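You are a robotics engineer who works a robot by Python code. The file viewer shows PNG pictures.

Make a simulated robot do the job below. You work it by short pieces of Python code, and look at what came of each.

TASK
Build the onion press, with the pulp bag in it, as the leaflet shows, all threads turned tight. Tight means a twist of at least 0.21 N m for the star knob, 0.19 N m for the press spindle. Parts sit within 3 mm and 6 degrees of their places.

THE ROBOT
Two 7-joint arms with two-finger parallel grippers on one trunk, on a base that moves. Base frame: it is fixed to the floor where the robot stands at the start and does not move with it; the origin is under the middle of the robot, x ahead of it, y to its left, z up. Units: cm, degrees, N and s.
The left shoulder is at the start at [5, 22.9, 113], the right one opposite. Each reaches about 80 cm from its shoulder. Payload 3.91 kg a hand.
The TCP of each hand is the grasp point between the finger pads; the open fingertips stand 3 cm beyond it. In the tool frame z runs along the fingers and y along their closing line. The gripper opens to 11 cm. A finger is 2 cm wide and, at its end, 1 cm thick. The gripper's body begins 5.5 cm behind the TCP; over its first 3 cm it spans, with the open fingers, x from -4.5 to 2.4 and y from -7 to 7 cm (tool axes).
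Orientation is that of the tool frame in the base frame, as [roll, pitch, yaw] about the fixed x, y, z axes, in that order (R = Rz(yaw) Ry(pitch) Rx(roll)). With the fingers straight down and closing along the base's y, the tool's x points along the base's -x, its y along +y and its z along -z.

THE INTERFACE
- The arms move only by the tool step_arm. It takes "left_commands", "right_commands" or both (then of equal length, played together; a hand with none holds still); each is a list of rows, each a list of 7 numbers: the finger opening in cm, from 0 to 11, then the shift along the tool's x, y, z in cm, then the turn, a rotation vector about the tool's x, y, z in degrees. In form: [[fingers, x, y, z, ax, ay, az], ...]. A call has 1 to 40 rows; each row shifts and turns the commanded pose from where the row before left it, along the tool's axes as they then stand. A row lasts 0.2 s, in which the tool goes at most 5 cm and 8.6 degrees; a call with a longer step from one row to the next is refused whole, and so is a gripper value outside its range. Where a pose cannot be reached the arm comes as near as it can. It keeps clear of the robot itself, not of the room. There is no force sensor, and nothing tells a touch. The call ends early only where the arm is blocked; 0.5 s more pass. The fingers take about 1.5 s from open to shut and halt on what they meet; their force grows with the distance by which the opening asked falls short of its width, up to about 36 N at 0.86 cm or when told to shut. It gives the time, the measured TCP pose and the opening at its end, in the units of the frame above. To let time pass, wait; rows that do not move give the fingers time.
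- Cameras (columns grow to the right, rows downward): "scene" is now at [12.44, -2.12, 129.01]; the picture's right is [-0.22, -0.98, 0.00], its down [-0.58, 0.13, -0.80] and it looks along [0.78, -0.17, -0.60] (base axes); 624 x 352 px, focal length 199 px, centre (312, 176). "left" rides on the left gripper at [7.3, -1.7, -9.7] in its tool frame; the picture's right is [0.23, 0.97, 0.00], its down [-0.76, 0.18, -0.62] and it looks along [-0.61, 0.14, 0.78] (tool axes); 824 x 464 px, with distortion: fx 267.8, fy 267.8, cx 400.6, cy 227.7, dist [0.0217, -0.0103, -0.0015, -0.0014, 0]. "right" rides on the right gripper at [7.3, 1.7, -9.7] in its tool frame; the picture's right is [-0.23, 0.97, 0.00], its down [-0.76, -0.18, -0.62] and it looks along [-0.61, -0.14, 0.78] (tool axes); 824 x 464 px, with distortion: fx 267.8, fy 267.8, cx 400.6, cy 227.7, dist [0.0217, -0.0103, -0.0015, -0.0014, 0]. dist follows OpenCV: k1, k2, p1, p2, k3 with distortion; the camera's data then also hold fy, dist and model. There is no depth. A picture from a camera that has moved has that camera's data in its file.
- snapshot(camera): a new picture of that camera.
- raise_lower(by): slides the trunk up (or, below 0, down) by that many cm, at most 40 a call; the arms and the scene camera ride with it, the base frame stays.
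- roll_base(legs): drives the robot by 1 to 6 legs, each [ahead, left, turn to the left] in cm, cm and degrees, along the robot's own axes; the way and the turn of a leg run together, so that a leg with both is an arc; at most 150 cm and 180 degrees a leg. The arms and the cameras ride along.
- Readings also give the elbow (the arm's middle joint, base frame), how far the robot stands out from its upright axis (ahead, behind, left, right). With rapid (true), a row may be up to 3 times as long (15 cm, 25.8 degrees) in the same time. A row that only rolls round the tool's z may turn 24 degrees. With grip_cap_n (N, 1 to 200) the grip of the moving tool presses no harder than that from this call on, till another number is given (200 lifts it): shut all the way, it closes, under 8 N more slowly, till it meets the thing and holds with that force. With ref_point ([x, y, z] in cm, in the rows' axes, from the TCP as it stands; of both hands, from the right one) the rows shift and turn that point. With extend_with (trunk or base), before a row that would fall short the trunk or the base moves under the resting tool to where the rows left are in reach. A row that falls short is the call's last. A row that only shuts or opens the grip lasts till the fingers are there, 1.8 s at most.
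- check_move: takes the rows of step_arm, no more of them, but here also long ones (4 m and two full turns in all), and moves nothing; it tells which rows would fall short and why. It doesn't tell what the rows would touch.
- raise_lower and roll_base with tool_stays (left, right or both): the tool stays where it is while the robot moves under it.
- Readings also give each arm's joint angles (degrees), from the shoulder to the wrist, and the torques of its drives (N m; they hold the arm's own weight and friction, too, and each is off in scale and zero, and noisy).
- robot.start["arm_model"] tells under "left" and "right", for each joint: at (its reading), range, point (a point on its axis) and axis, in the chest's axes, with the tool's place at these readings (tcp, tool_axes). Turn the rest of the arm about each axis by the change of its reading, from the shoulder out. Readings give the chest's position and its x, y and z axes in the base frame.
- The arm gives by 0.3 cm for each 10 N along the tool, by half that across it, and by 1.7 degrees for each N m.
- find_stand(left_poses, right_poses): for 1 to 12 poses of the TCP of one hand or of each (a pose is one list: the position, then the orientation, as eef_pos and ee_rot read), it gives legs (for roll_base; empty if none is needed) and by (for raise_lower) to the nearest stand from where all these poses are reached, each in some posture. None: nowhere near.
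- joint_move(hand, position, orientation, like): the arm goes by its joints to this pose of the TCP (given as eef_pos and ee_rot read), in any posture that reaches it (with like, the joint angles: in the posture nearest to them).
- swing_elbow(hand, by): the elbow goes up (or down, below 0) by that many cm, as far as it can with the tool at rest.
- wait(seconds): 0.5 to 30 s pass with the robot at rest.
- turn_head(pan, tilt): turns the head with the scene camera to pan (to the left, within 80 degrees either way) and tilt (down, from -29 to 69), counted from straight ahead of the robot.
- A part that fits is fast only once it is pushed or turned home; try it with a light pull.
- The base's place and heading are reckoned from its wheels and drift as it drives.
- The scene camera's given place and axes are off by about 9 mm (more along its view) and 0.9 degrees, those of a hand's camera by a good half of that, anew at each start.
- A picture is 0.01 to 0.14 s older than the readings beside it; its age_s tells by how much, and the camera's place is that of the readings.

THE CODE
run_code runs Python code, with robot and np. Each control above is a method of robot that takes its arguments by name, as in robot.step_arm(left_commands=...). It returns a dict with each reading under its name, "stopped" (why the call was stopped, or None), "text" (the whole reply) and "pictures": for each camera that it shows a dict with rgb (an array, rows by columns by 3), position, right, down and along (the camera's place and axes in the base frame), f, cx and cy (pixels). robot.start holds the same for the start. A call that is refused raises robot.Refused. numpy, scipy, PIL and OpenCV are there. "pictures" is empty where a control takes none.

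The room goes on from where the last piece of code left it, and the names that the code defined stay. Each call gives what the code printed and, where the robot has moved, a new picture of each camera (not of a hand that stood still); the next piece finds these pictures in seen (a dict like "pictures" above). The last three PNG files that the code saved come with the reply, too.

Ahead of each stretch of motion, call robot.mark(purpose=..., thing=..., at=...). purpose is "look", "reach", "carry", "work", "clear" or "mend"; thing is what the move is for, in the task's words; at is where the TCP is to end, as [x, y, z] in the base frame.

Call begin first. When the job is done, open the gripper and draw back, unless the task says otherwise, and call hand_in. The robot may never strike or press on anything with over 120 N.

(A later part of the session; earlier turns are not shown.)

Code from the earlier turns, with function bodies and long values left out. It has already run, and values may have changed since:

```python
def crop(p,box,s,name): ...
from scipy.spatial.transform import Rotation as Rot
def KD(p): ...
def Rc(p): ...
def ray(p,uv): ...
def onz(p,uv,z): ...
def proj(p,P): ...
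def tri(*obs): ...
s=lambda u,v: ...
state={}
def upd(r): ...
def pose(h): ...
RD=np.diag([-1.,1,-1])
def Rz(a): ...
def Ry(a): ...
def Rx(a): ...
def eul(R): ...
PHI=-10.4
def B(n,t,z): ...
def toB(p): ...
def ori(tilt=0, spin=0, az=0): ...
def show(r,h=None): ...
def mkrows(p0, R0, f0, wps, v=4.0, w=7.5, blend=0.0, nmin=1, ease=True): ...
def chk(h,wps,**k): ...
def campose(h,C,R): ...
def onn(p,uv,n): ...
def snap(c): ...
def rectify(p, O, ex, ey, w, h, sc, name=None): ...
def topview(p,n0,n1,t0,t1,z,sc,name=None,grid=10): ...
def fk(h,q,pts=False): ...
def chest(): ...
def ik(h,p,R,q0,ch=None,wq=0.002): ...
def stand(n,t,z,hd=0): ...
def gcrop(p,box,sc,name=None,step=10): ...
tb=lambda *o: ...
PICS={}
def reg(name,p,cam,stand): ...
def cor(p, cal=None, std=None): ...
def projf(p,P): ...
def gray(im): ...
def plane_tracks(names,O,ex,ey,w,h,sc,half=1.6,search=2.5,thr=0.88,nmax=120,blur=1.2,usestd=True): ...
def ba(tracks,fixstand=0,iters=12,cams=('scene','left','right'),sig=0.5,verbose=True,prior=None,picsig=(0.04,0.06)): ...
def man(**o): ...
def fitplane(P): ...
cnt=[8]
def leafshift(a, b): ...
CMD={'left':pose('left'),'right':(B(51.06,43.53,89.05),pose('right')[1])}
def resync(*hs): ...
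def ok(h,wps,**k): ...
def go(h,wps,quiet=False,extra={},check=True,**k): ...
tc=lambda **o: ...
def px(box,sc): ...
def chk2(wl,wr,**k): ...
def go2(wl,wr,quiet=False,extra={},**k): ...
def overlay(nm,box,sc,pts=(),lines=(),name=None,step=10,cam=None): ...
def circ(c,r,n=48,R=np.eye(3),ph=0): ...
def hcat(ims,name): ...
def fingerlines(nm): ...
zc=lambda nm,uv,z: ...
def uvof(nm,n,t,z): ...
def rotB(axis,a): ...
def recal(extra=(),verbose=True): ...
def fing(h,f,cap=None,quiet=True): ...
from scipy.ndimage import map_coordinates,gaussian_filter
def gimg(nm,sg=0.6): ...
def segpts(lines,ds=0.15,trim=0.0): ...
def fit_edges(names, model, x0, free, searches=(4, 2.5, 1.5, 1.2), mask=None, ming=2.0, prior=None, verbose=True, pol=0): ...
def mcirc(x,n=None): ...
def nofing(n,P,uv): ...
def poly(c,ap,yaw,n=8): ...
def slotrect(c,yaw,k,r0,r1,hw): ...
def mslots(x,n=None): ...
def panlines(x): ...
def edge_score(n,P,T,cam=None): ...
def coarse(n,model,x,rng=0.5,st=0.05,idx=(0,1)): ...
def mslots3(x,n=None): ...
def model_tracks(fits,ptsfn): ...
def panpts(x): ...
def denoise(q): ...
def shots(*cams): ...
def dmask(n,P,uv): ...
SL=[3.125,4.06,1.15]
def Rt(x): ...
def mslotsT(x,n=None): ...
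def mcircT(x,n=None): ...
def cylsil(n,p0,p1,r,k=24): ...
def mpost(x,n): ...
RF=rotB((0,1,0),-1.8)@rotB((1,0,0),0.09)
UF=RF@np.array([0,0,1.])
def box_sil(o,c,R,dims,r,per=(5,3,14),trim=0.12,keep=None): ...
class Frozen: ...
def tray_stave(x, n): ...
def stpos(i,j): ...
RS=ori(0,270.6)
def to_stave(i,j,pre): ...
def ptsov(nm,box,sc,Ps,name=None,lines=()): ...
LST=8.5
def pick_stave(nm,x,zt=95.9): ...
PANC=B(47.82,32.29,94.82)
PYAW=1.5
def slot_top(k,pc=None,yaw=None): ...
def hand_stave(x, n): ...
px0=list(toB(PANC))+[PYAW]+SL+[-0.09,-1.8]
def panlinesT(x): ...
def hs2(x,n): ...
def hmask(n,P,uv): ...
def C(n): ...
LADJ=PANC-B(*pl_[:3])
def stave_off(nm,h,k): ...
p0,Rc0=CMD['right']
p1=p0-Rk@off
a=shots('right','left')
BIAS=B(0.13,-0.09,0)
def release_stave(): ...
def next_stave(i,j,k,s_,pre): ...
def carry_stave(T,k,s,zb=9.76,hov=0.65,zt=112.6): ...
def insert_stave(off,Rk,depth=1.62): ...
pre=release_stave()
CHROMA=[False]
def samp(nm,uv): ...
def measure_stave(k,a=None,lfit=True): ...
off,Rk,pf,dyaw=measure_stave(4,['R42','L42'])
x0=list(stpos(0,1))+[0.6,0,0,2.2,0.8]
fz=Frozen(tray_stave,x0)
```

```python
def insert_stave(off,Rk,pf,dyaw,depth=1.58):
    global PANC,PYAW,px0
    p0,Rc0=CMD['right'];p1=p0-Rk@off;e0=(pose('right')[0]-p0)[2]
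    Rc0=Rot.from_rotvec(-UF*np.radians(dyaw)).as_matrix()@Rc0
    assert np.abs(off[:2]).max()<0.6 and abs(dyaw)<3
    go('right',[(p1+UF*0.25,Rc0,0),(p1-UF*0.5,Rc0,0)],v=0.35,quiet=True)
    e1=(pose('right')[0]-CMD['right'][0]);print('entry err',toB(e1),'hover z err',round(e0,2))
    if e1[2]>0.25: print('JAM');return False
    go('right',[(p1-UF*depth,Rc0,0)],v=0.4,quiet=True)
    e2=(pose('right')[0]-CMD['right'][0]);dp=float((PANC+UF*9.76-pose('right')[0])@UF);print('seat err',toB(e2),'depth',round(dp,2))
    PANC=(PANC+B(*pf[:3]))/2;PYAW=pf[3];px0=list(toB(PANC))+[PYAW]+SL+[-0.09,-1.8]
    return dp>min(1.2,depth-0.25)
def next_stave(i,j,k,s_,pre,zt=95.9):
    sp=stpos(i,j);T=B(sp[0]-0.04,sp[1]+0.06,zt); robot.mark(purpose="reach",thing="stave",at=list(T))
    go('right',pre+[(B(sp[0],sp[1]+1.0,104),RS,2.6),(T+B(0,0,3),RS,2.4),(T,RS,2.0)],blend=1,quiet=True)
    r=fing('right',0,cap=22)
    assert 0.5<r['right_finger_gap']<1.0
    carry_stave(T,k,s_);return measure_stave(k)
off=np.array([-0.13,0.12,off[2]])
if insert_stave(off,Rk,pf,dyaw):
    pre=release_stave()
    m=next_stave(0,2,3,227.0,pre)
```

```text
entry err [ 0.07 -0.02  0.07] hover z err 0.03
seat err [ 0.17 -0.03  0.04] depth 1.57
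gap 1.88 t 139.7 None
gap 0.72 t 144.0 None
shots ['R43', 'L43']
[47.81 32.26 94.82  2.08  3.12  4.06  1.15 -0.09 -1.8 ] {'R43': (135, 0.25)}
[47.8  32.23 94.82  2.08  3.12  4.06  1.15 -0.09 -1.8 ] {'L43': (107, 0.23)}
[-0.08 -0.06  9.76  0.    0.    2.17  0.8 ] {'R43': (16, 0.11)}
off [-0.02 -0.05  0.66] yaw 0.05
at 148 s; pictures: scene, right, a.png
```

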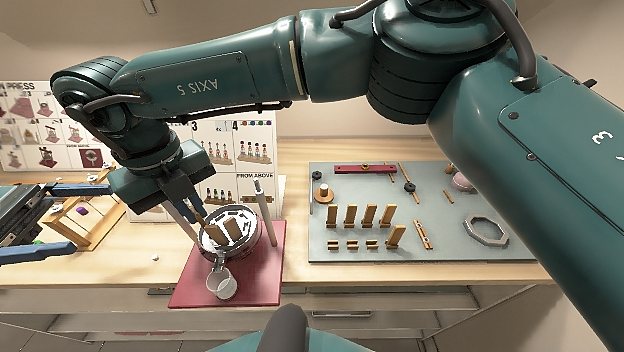

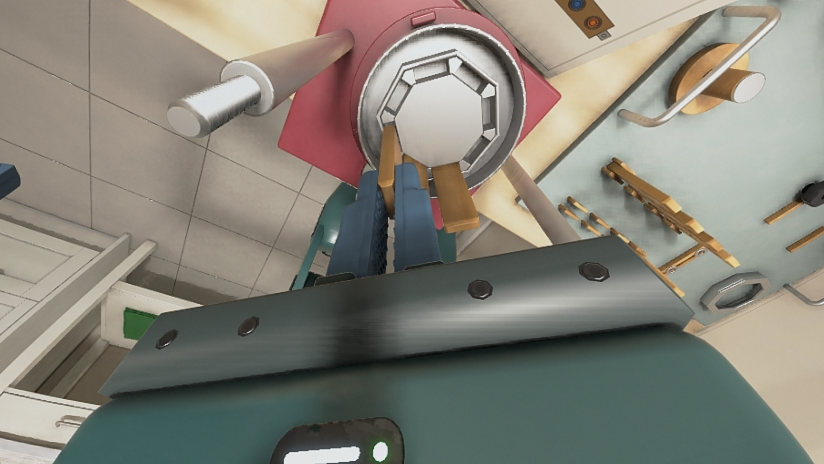

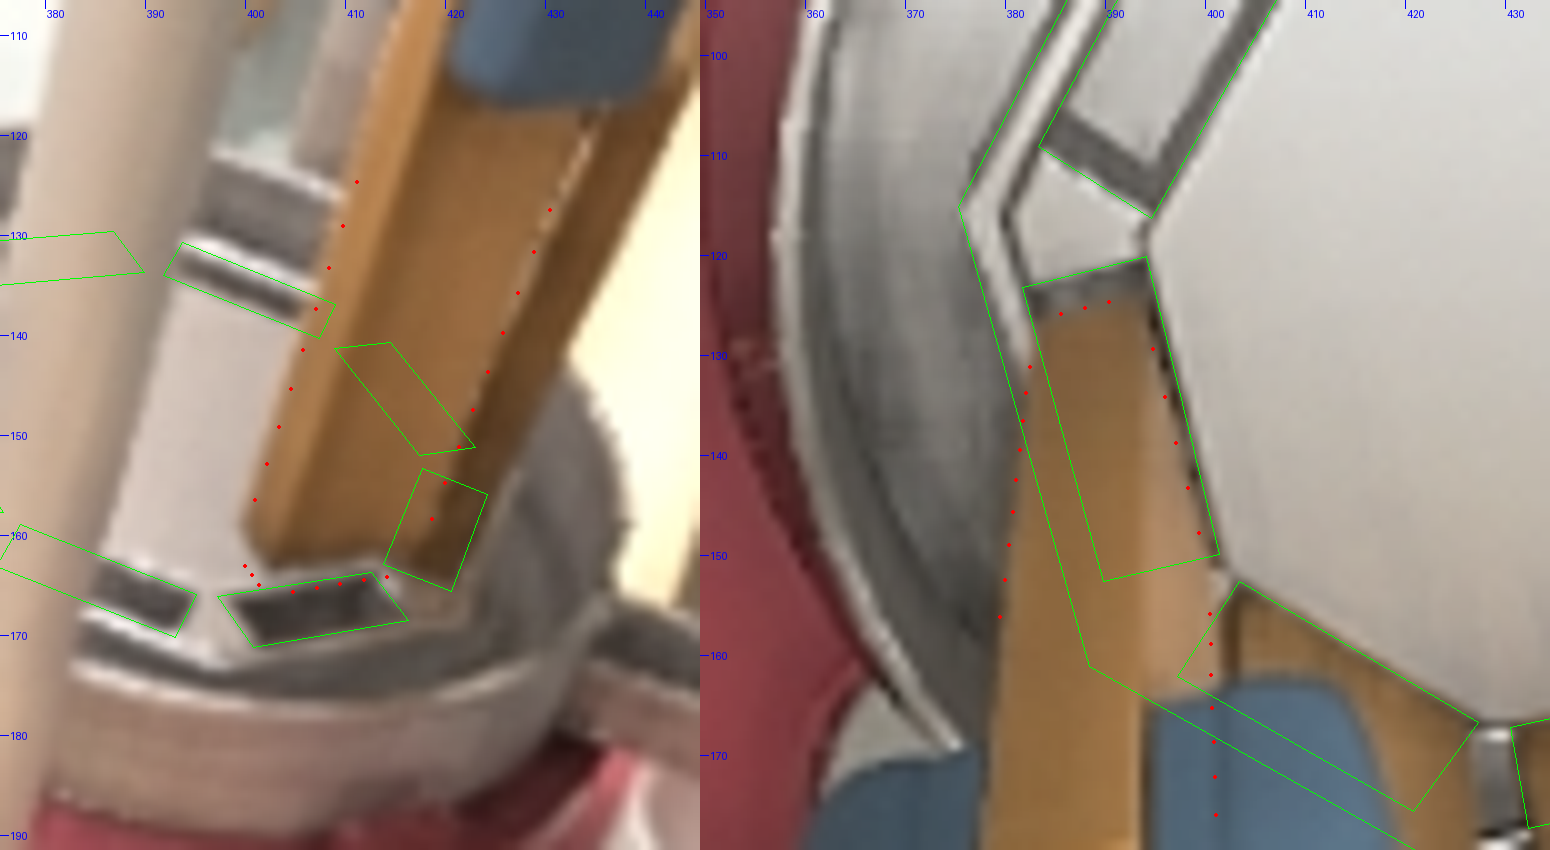

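```python
ZB=9.52;LST=8.25
import inspect
def measure_stave(k,a=None):
    a=a or shots('right','left');nR,nL=a
    PICS[nL]['adj']=LADJ
    pf=fit_edges([nR],mslotsT,coarse(nR,mslotsT,px0,0.35),[0,1,3],searches=(1.5,1.2,1.0))
    def hs(x,n):
        p_,R_=PICS[nR]['tcp'];R=R_@Ry(x[3])@Rx(x[4])
        return p_+R_@np.array(x[:3])-LST/2*R[:,2],R,(x[5],x[6],LST),(lambda q:q[2]>-0.8)
    h0=[0.0,-0.02,ZB,0,0,2.17,0.8];fz=Frozen(hs,h0)
    CHROMA[0]=True
    try:
        c=C(nR);best=(-1,None)
        for dx in np.arange(-0.5,0.51,0.04):
            for dy in np.arange(-0.12,0.13,0.04):
                y=np.array(h0);y[0]+=dx;y[1]+=dy;P,T=fz(y,nR);mk=projf(c,P)[:,1]<161
                bot=(np.abs(T@PICS[nR]['tcp'][1][:,1])>0.9)
                sc=edge_score(nR,P[mk],T[mk],c)+edge_score(nR,P[bot],T[bot],c)
                if sc>best[0]:best=(sc,y)
        h=fit_edges([nR],fz,best[1],[0,1],searches=(1.5,1.0),mask=hmask)
    finally: CHROMA[0]=False
    h[1]=(h[1]-0.02)/2
    p_,R_=PICS[nR]['tcp'];Rk=RF@Rz(PHI+pf[3]+45*k);st_=slot_top(k,B(*pf[:3]),pf[3])
    off=Rk.T@(p_+R_@h[:3]-st_);dyaw=(np.degrees(np.arctan2((Rk.T@R_[:,1])[1],(Rk.T@R_[:,1])[0]))+90)%180-90
    print('off',off,'yaw',round(dyaw,2))
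    u,v=projf(C(nL),st_)[0].astype(int)
    hcat([ptsov(nL,(u-30,v-60,u+40,v+25),10,fz(h,nL)[0],None,panlinesT(pf)[:8]),ptsov(nR,(350,95,435,180),10,fz(h,nR)[0],None,panlinesT(pf)[:9])],'a.png')
    return off,Rk,pf,dyaw
def insert_stave(off,Rk,pf,dyaw,depth=1.65):
    global PANC,PYAW,px0
    p0,Rc0=CMD['right'];p1=p0-Rk@off;e0=(pose('right')[0]-p0)[2]
    Rc0=Rot.from_rotvec(-UF*np.radians(dyaw)).as_matrix()@Rc0
    assert np.abs(off[:2]).max()<0.6 and abs(dyaw)<3
    go('right',[(p1+UF*0.25,Rc0,0),(p1-UF*0.55,Rc0,0)],v=0.35,quiet=True)
    e1=(pose('right')[0]-CMD['right'][0]);print('entry err',toB(e1),'hover z err',round(e0,2))
    if e1[2]>0.25: print('JAM');return False
    go('right',[(p1-UF*depth,Rc0,0)],v=0.4,quiet=True)
    e2=(pose('right')[0]-CMD['right'][0]);dp=float((PANC+UF*ZB-pose('right')[0])@UF);print('seat err',toB(e2),'depth',round(dp,2),state['right_joint torques'])
    PANC=(PANC+B(*pf[:3]))/2;PYAW=pf[3];px0=list(toB(PANC))+[PYAW]+SL+[-0.09,-1.8]
    return dp>min(1.15,depth-0.25)
def carry_stave(T,k,s,zb=ZB,hov=0.65,zt=112.6):
    Rk=RF@ori(0,s); st_=slot_top(k); Tk=st_+UF*(zb+hov)-BIAS+Rk@np.array([0.0,0.02,0]); out=RF@Rz(PHI+PYAW+45*k)@np.array([1,0,0.])
    tb_=toB(Tk); p0=toB(T); side=43.0 if tb_[0]<47.0 else 52.0
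    sm=lambda f:RF@ori(0,270.6+(s-270.6)*f)
    wp=[(T+B(0,0,4),RS,0),(B(p0[0],p0[1]+0.3,106.5),sm(0.15),0),(B((side+p0[0])/2,max(p0[1]+4,14),zt-1),sm(0.5),0),(B(side,23,zt+0.5),sm(0.8),0),(Tk+0.9*out+UF*(zt+0.5-tb_[2]),Rk,0),(Tk+0.6*out+UF*4,Rk,0),(Tk,Rk,0)]
    robot.mark(purpose="carry",thing="stave",at=list(st_+UF*(zb-1.4)))
    return go('right',wp,blend=1,quiet=True)
m=measure_stave(3,['R43','L43'])
if insert_stave(*m):
    pre=release_stave()
    go('right',pre[:2],quiet=True)
    a=shots('right','left','scene');PICS[a[1]]['adj']=LADJ
    hcat([gcrop(PICS[a[1]],(385,70,465,180),8),gcrop(PICS[a[0]],(350,95,490,235),6.3)],'b.png')
```

```text
[47.81 32.26 94.82  2.08  3.12  4.06  1.15 -0.09 -1.8 ] {'R43': (135, 0.25)}
[-0.01 -0.03  9.52  0.    0.    2.17  0.8 ] {'R43': (18, 0.19)}
off [-0.05 -0.12  0.9 ] yaw 0.05
entry err [0.14 0.03 0.02] hover z err 0.02
seat err [ 0.14 -0.06  0.35] depth 1.31 [7.0, 2.3, 1.93, -1.02, -0.16, -0.19, -0.02]
gap 1.87 t 151.3 None
shots ['R44', 'L44', 'S44']
at 153 s; pictures: scene, right, a.png, b.png
```

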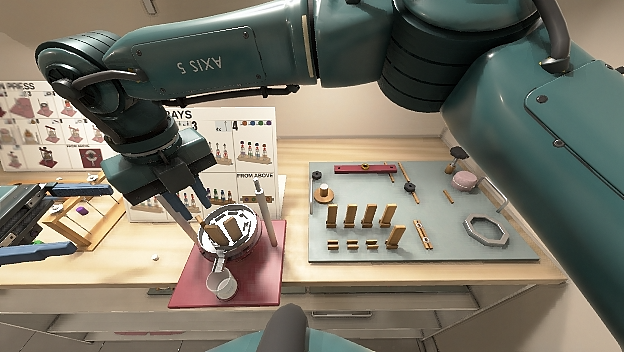

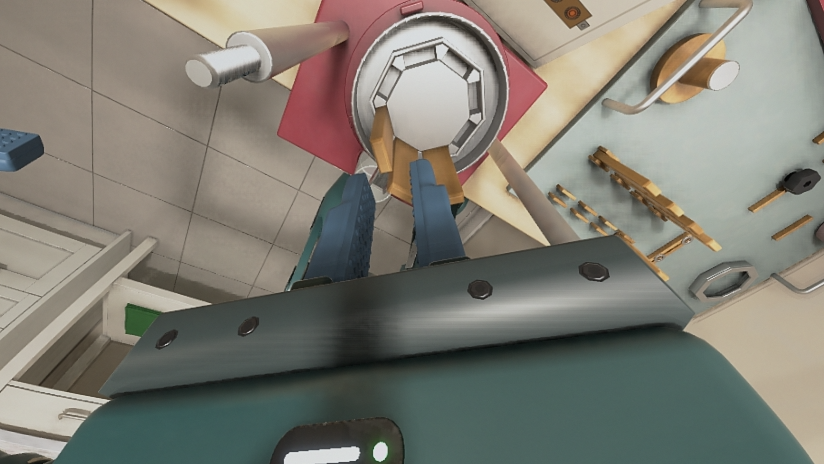

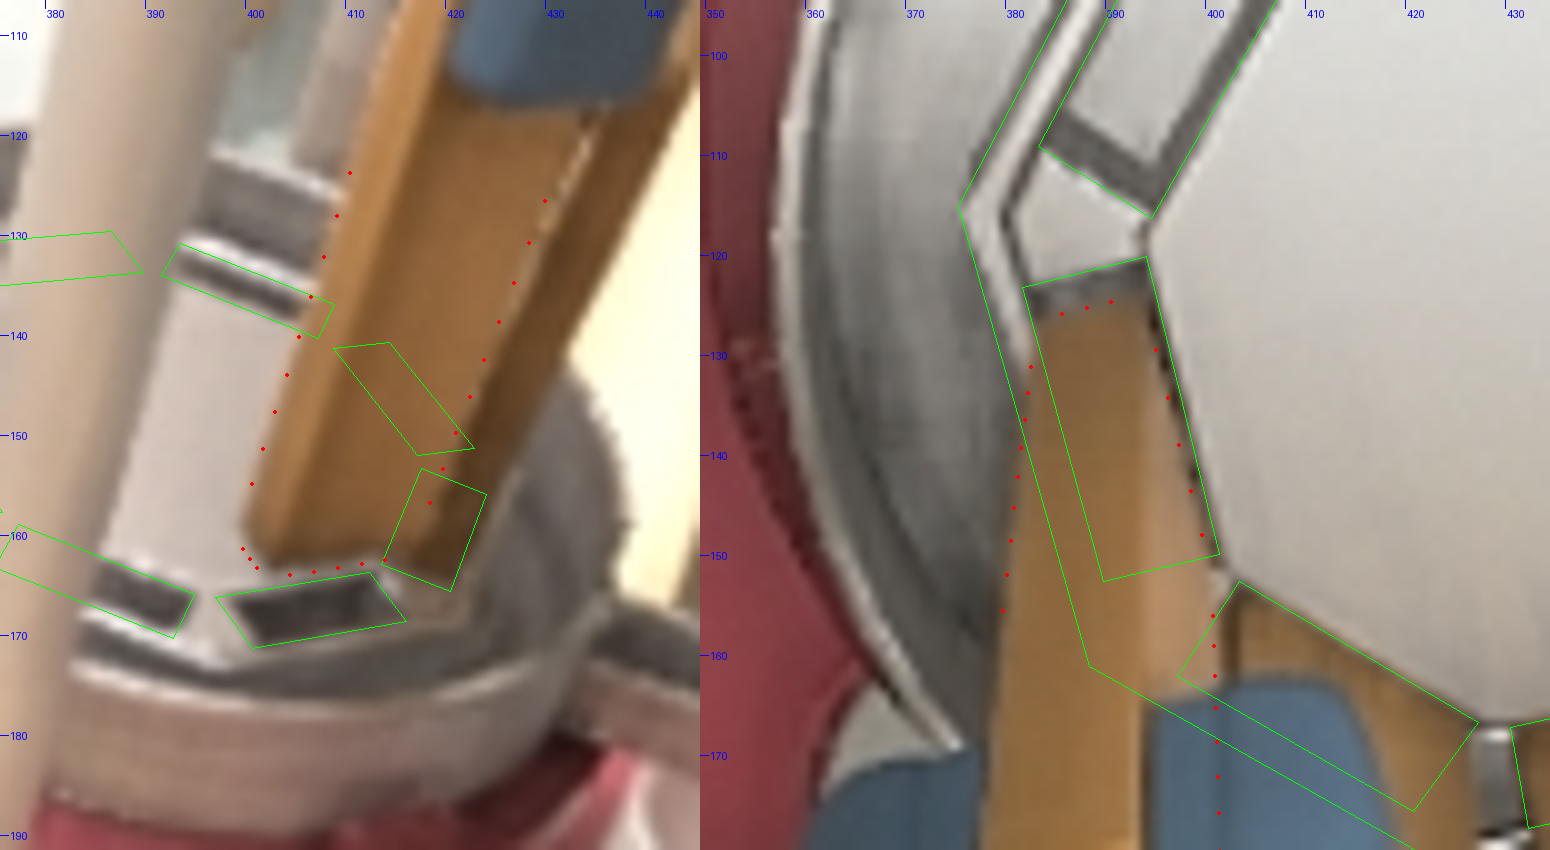

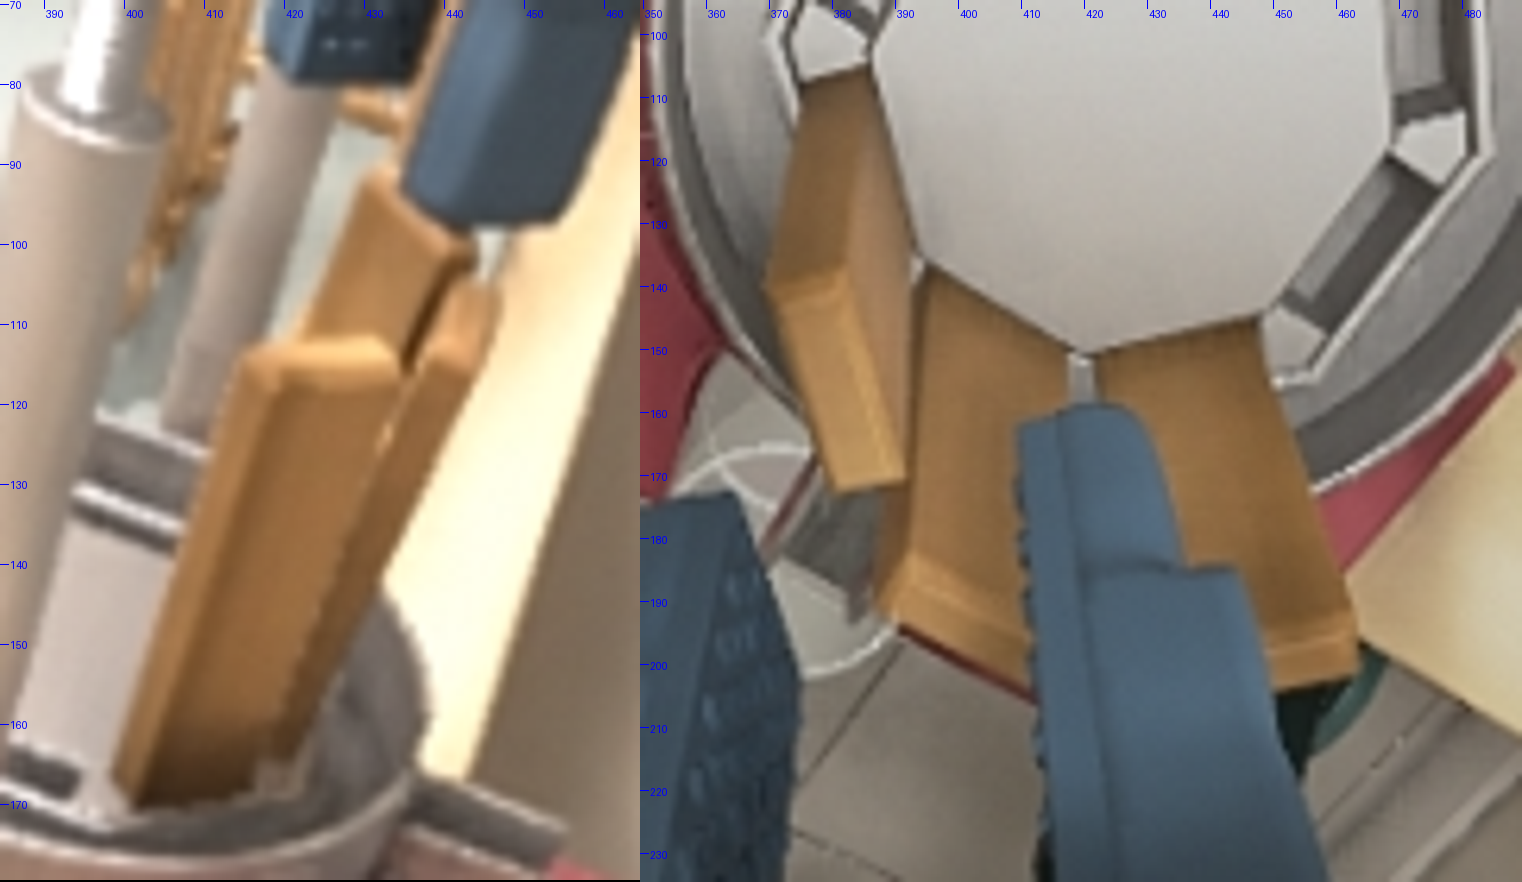

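```python
def placed(k,x):
    # x: top height over octagon, radial lean, tangential lean (deg)
    Rk=RF@Rz(PHI+PYAW+45*k+90);R=Rk@Rx(x[1])@Ry(x[2]);st_=slot_top(k)
    return st_+R[:,2]*(x[0]-LST/2),R,(2.17,0.8,LST)
def boxlines(c,R,d):
    h=np.array(d)/2;v=lambda a,b,z:c+R@(h*[a,b,z])
    return [[v(1,1,1),v(1,-1,1),v(-1,-1,1),v(-1,1,1),v(1,1,1)]]+[[v(a,b,1),v(a,b,-0.66)] for a in(-1,1) for b in(-1,1)]
pf=fit_edges(['R44'],mslotsT,coarse('R44',mslotsT,px0,0.35),[0,1,3],searches=(1.5,1.2,1.0));PICS['R44']['adj']=PANC-B(*pf[:3])
ln=[L for k in(3,4,5) for L in boxlines(*placed(k,[6.9,0,0]))]
hcat([overlay('L44',(385,70,465,180),8,lines=ln),overlay('R44',(350,95,490,235),6.3,lines=ln)],'b.png')
```

```text
[47.8  32.29 94.82  2.08  3.12  4.06  1.15 -0.09 -1.8 ] {'R44': (134, 0.24)}
at 153 s; pictures: b.png
```

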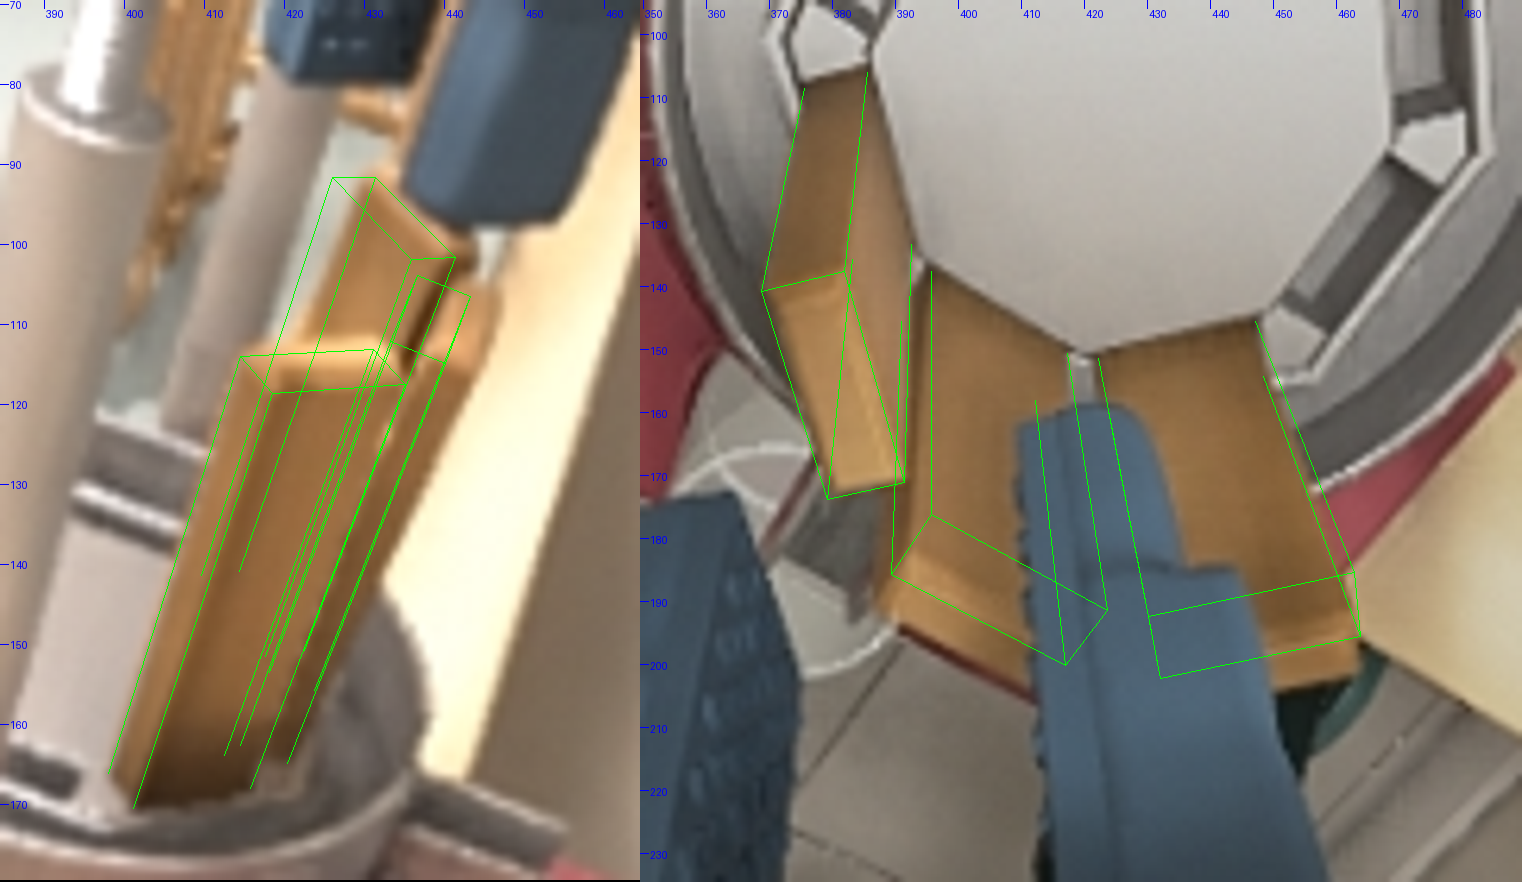

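```python
def toolray(nm,uv):
    o,d=ray(C(nm),uv);p_,R_=PICS[nm]['tcp'];return R_.T@(o-p_),R_.T@d
for uv in[(163,313),(615,236),(100,394),(695,315)]:
    o_,d_=toolray('R44',uv);print(uv,'at z=-5.5',o_+d_*(-5.5-o_[2])/d_[2],'at x=2.0',o_+d_*(2.0-o_[0])/d_[0],'at x=2.4',o_+d_*(2.4-o_[0])/d_[0])
print('L stud tip',tc(R44=(197.5,71.5),L44=(404,38),R43=(183,120)))
hcat([gcrop(PICS['L44'],(380,20,470,110),8),gcrop(PICS['S44'],(100,130,230,240),6.5)],'a.png')
```

```text
(163, 313) at z=-5.5 [ 2.19 -5.48 -5.5 ] at x=2.0 [ 2.   -5.79 -5.33] at x=2.4 [ 2.4  -5.14 -5.7 ]
(615, 236) at z=-5.5 [ 2.15  5.6  -5.5 ] at x=2.0 [ 2.    5.72 -5.36] at x=2.4 [ 2.4   5.41 -5.73]
(100, 394) at z=-5.5 [ -1.66 -11.76  -5.5 ] at x=2.0 [ 2.   -5.79 -7.36] at x=2.4 [ 2.4  -5.14 -7.56]
(695, 315) at z=-5.5 [-1.57  8.55 -5.5 ] at x=2.0 [ 2.    5.75 -7.33] at x=2.4 [ 2.4   5.44 -7.54]
L stud tip (array([ 47.14,  41.07, 109.26]), [0.06, 0.11, 0.06])
at 153 s; pictures: a.png
```

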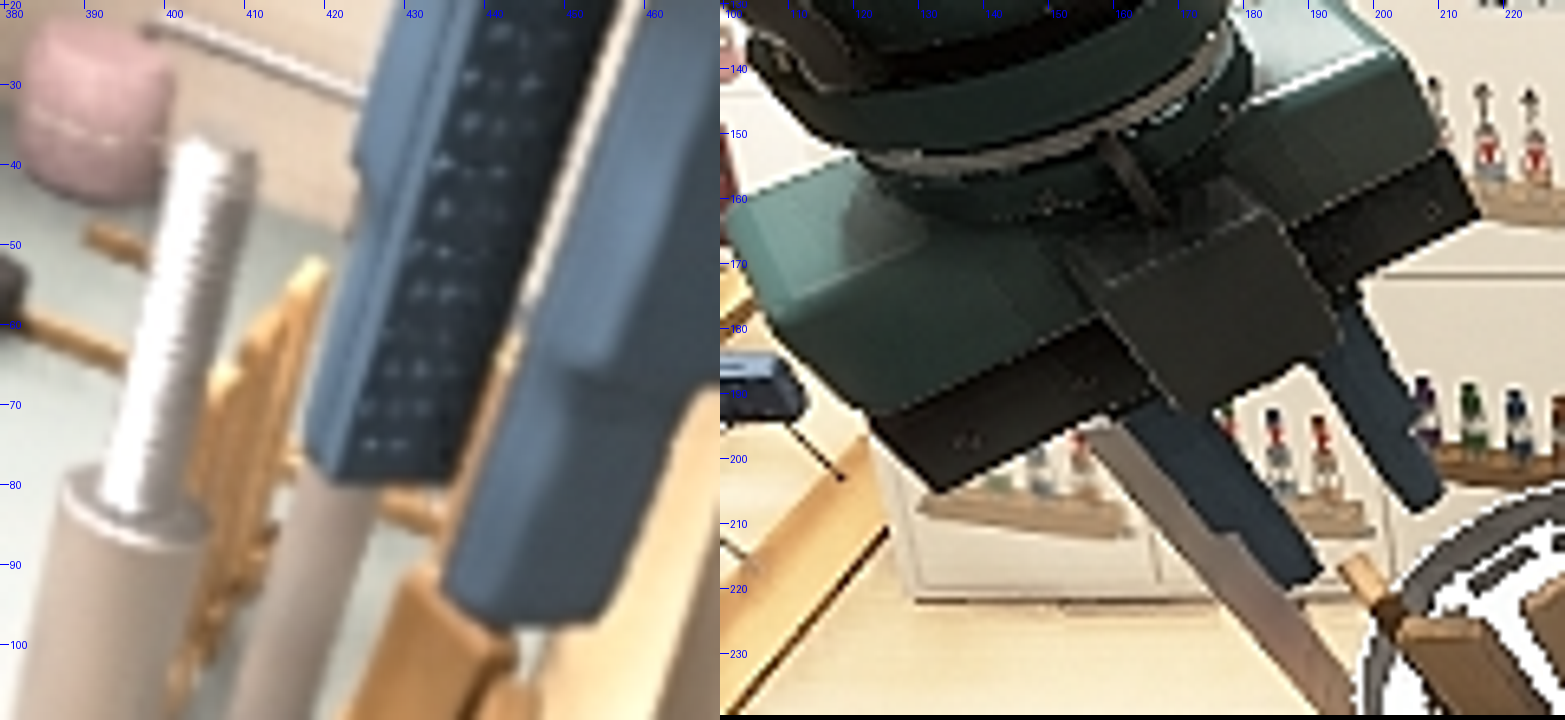

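```python
def next_stave(i,j,k,s_,pre,zt=95.9):
    global ZB
    ZB=9.52+zt-95.9
    sp=stpos(i,j);T=B(sp[0]-0.04,sp[1]+0.06,zt); robot.mark(purpose="reach",thing="stave",at=list(T))
    go('right',pre+[(B(sp[0],sp[1]+1.0,104),RS,2.6),(T+B(0,0,3),RS,2.4),(T,RS,2.0)],blend=1,quiet=True)
    r=fing('right',0,cap=22)
    assert 0.5<r['right_finger_gap']<1.0
    carry_stave(T,k,s_,zb=ZB);return measure_stave(k)
m=next_stave(0,3,2,182.0,pre[2:],zt=96.4)
```

```text
gap 0.69 t 157.4 None
19 right hand would fall short: row 17 (row 17: joint 2 at its end (1 is at the shoulder); short by 0.5 cm and 0.0 degrees; another posture of the arm reaches the last pose; with extend_with the robot looks for a place from which the rows are in reach)
Traceback (most recent call last):
  File "code77", line 10, in <module>
    m=next_stave(0,3,2,182.0,pre[2:],zt=96.4)
  File "code77", line 9, in next_stave
    carry_stave(T,k,s_,zb=ZB);return measure_stave(k)
    ~~~~~~~~~~~^^^^^^^^^^^^^^
  File "code74", line 48, in carry_stave
    return go('right',wp,blend=1,quiet=True)
  File "code22", line 12, in go
    if check and not ok(h,wps,**k): raise RuntimeError('not in reach')
                                    ^^^^^^^^^^^^^^^^^^^^^^^^^^^^^^^^^^
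RuntimeError: not in reach
at 157 s; pictures: scene, right
```

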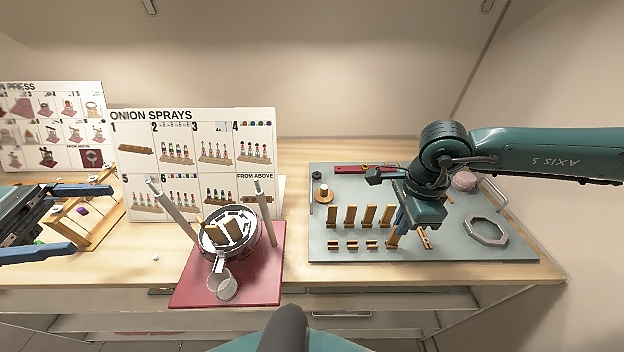

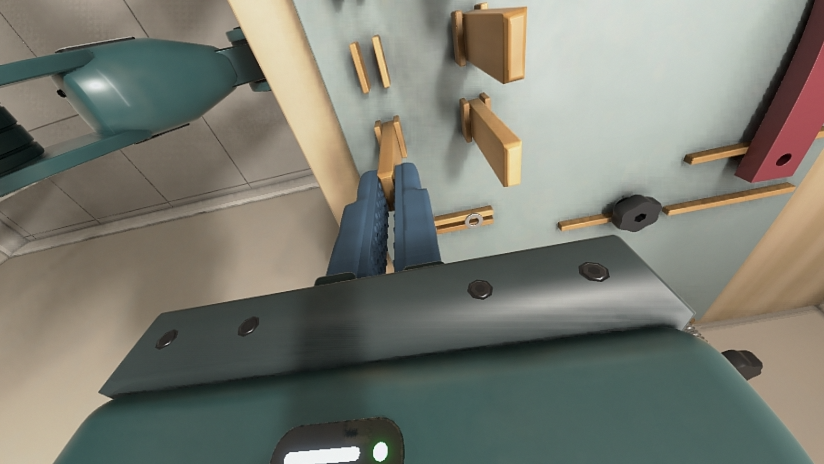

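```python
show(state,'right');print(state['chest position'],state['stands out'])
def stave_wp(T,k,s,zb,hov=0.65,zt=112.6,o1=0.9,o2=0.6,side=None):
    Rk=RF@ori(0,s); st_=slot_top(k); Tk=st_+UF*(zb+hov)-BIAS+Rk@np.array([0.0,0.02,0]); out=RF@Rz(PHI+PYAW+45*k)@np.array([1,0,0.])
    tb_=toB(Tk); p0=toB(T); side=side or (43.0 if tb_[0]<47.0 else 52.0)
    sm=lambda f:RF@ori(0,270.6+(s-270.6)*f)
    return [(T+B(0,0,4),RS,0),(B(p0[0],p0[1]+0.3,106.5),sm(0.15),0),(B((side+p0[0])/2,max(p0[1]+4,14),zt-1),sm(0.5),0),(B(side,23,zt+0.5),sm(0.8),0),(Tk+o1*out+UF*(zt+0.5-tb_[2]),Rk,0),(Tk+o2*out+UF*4,Rk,0),(Tk,Rk,0)]
T=CMD['right'][0]
for o1,o2,side in((0.4,0.3,52),(0.2,0.2,52),(0.4,0.3,43),(0,0,52)):
    wp=stave_wp(T,2,182,ZB,o1=o1,o2=o2,side=side);print(o1,o2,side,ok('right',wp,blend=1),ok('right',wp+[(wp[-1][0]-UF*1.6,wp[-1][1],0)],blend=1))
```

```text
t 157.4 stopped None
right pos [46.43, -13.48, 96.2] B [48.1  -4.88 96.2 ] rot [180.0, -0.1, 80.1] gap 0.69 q [101.6, 54.2, -107.1, 123.7, -88.6, 79.8, -21.5] tau [9.28, -0.61, 4.73, 0.47, -0.03, -0.02, -0.03] elbowB [ 35.72 -31.76 120.69]
[13.26, 12.69, 117.15] [42.8, 29.5, 60.7, 53.4]
0.4 0.3 52 True True
0.2 0.2 52 True True
0.4 0.3 43 True True
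0 0 52 True True
at 157 s; pictures: scene
```

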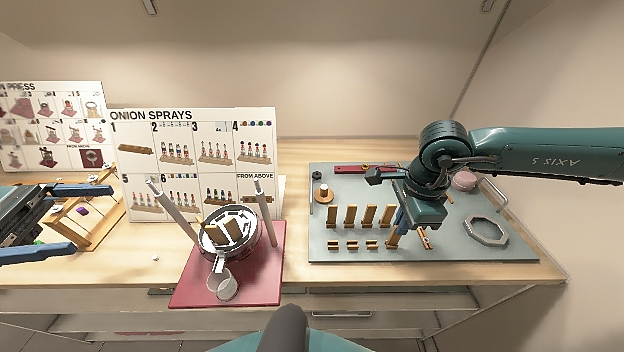

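```python
def carry_stave(T,k,s,zb,o1=0.5,o2=0.35):
    wp=stave_wp(T,k,s,zb,o1=o1,o2=o2)
    robot.mark(purpose="carry",thing="stave",at=list(slot_top(k)+UF*(zb-1.3)))
    return go('right',wp,blend=1,quiet=True)
def next_stave(i,j,k,s_,pre,zt=95.9):
    global ZB
    sp=stpos(i,j);T=B(sp[0]-0.04,sp[1]+0.06,zt); robot.mark(purpose="reach",thing="stave",at=list(T))
    go('right',pre+[(B(sp[0],sp[1]+1.0,104),RS,2.6),(T+B(0,0,3),RS,2.4),(T,RS,2.0)],blend=1,quiet=True)
    r=fing('right',0,cap=22)
    assert 0.5<r['right_finger_gap']<1.0
    a=shots('right');zr=PICS[a[0]]['tcp'][0][2];ZB=9.52+zr-95.8;print('pick z',round(zr,2))
    carry_stave(T,k,s_,ZB);return measure_stave(k)
a=shots('right');zr=PICS[a[0]]['tcp'][0][2];ZB=9.52+zr-95.8;print(zr)
carry_stave(T,2,182,ZB,0.4,0.3);show(state,'right')
m=measure_stave(2)
gcrop(PICS['L%d'%(cnt[0]-1)],(340,0,480,110),8,'b.png');
```

```text
shots ['R45']
96.33377207025502
t 162.2 stopped None
right pos [53.03, 26.66, 105.43] B [ 47.35  35.79 105.43] rot [-180.0, -1.7, -8.5] gap 0.68 q [110.9, -23.1, -98.8, 63.2, -66.7, 83.8, 82.2] tau [10.8, 4.26, 4.24, -1.83, -0.07, -0.02, -0.05] elbowB [ 41.79   6.33 126.77]
shots ['R46', 'L46']
[47.82 32.18 94.82  2.15  3.12  4.06  1.15 -0.09 -1.8 ] {'R46': (132, 0.16)}
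[ 0.2   0.02 10.05  0.    0.    2.17  0.8 ] {'R46': (20, 0.21)}
off [ 0.03 -0.23  0.63] yaw -0.17
at 162 s; pictures: scene, right, a.png, b.png
```

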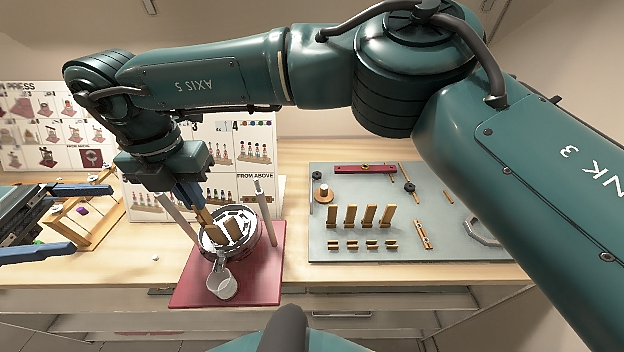

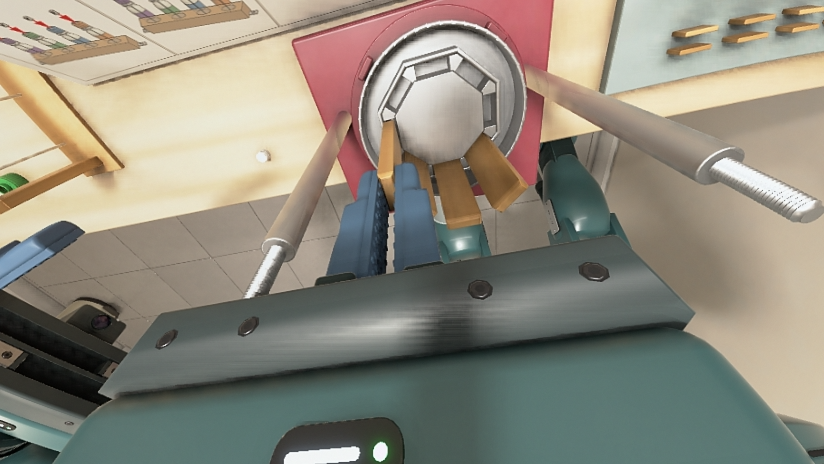

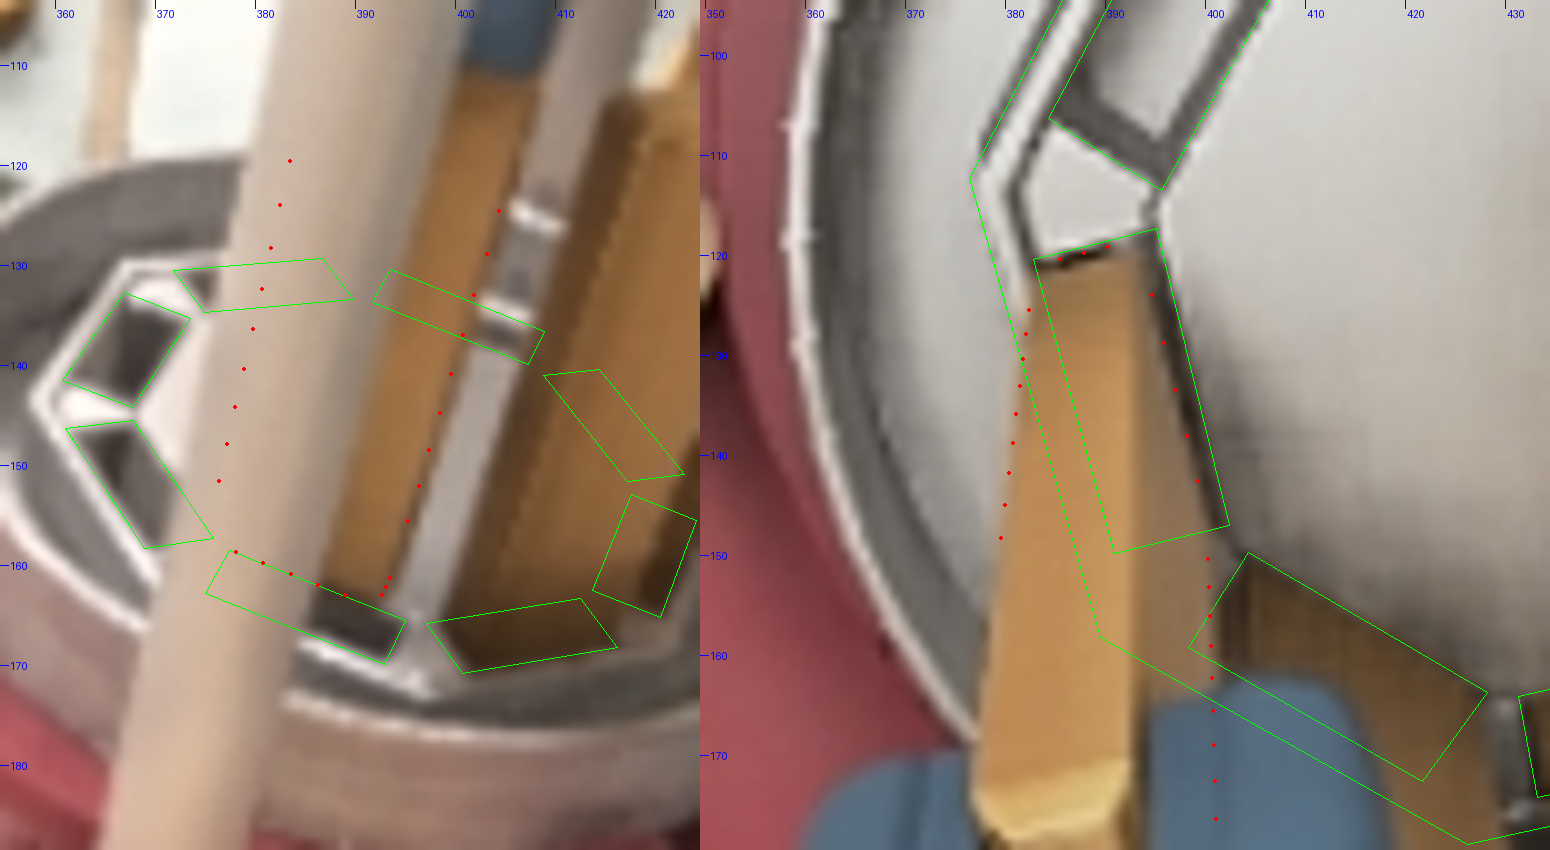

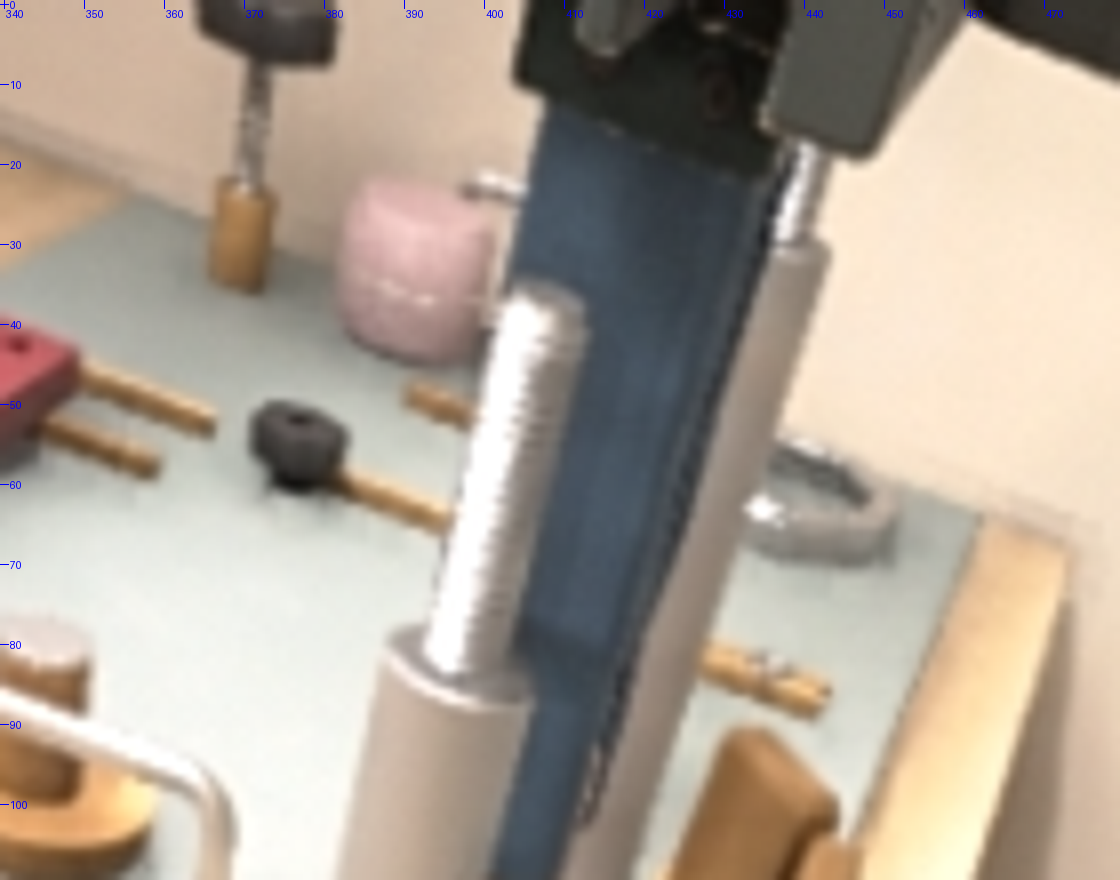

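```python
off,Rk,pf,dyaw=m
if insert_stave(np.array([0.03,-0.21,off[2]]),Rk,pf,dyaw,depth=0.8):
    p,R=CMD['right'];robot.mark(purpose="clear",thing="stave",at=list(p+UF*9))
    fing('right',1.9)
    go('right',[(p+UF*3,R,2.0)],quiet=True)
    a=shots('right','left');PICS[a[1]]['adj']=LADJ
    pf=fit_edges([a[0]],mslotsT,coarse(a[0],mslotsT,px0,0.35),[0,1,3],searches=(1.5,1.2,1.0));PICS[a[0]]['adj']=PANC-B(*pf[:3])
    ln=[L for k in(2,3,4,5) for L in boxlines(*placed(k,[6.9,0,0]))[:1]]
    hcat([overlay(a[1],(375,70,465,180),8,lines=ln),overlay(a[0],(350,95,540,235),4.5,lines=ln)],'b.png')
```

```text
entry err [ 0.01 -0.05 -0.16] hover z err -0.09
seat err [ 0.03 -0.   -0.1 ] depth 0.88 [10.1, 3.62, 3.97, -1.89, -0.17, 0.0, -0.02]
gap 1.89 t 164.7 None
shots ['R47', 'L47']
[47.78 32.17 94.82  2.15  3.12  4.06  1.15 -0.09 -1.8 ] {'R47': (131, 0.15)}
at 166 s; pictures: scene, right, b.png
```

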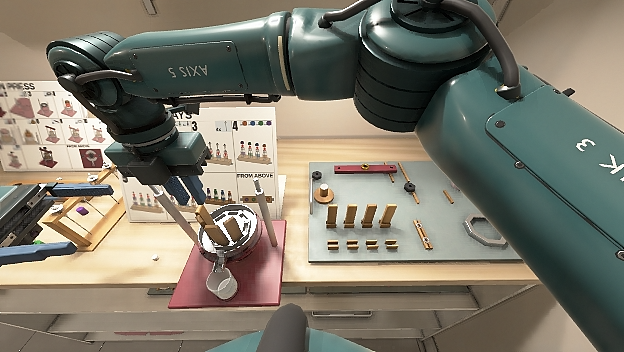

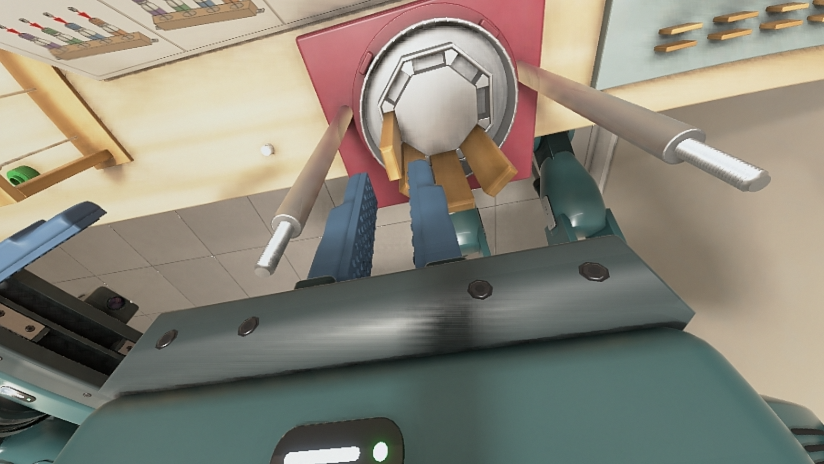

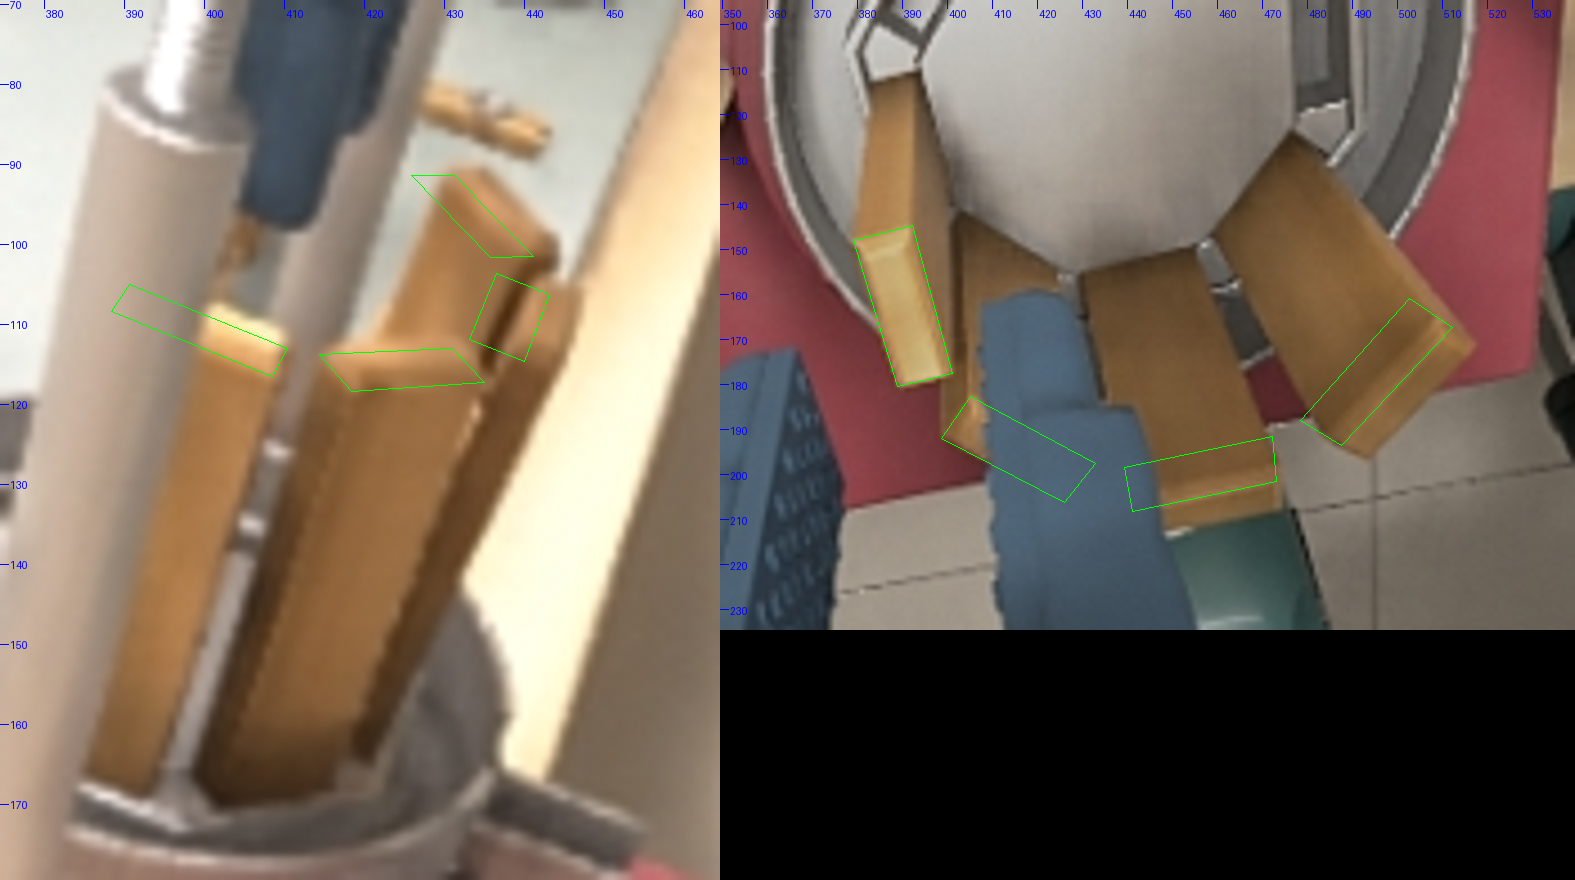

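```python
pre=[(B(49.5,31,108.6),ori(0,195),2.4),(B(52.5,23.5,108.8),ori(0,222),2.6),(B(53.5,15,107.5),ori(0,255),2.6)]
m=next_stave(1,0,6,182.0,pre,zt=96.45);show(state,'right')
```

```text
gap 0.74 t 170.2 None
shots ['R48']
pick z 96.45
shots ['R49', 'L49']
[47.63 32.14 94.82  2.06  3.12  4.06  1.15 -0.09 -1.8 ] {'R49': (106, 0.19)}
[-0.03 -0.04 10.17  0.    0.    2.17  0.8 ] {'R49': (19, 0.24)}
off [-0.02 -0.04  0.55] yaw 0.25
t 174.2 stopped None
right pos [51.82, 19.51, 105.56] B [ 47.45  28.54 105.56] rot [-179.9, -1.8, -8.1] gap 0.71 q [112.3, -8.6, -99.1, 82.5, -68.0, 81.0, 86.1] tau [11.33, 3.93, 4.85, -1.66, -0.09, 0.03, -0.09] elbowB [ 44.05  -1.25 128.13]
at 174 s; pictures: scene, right, a.png
```

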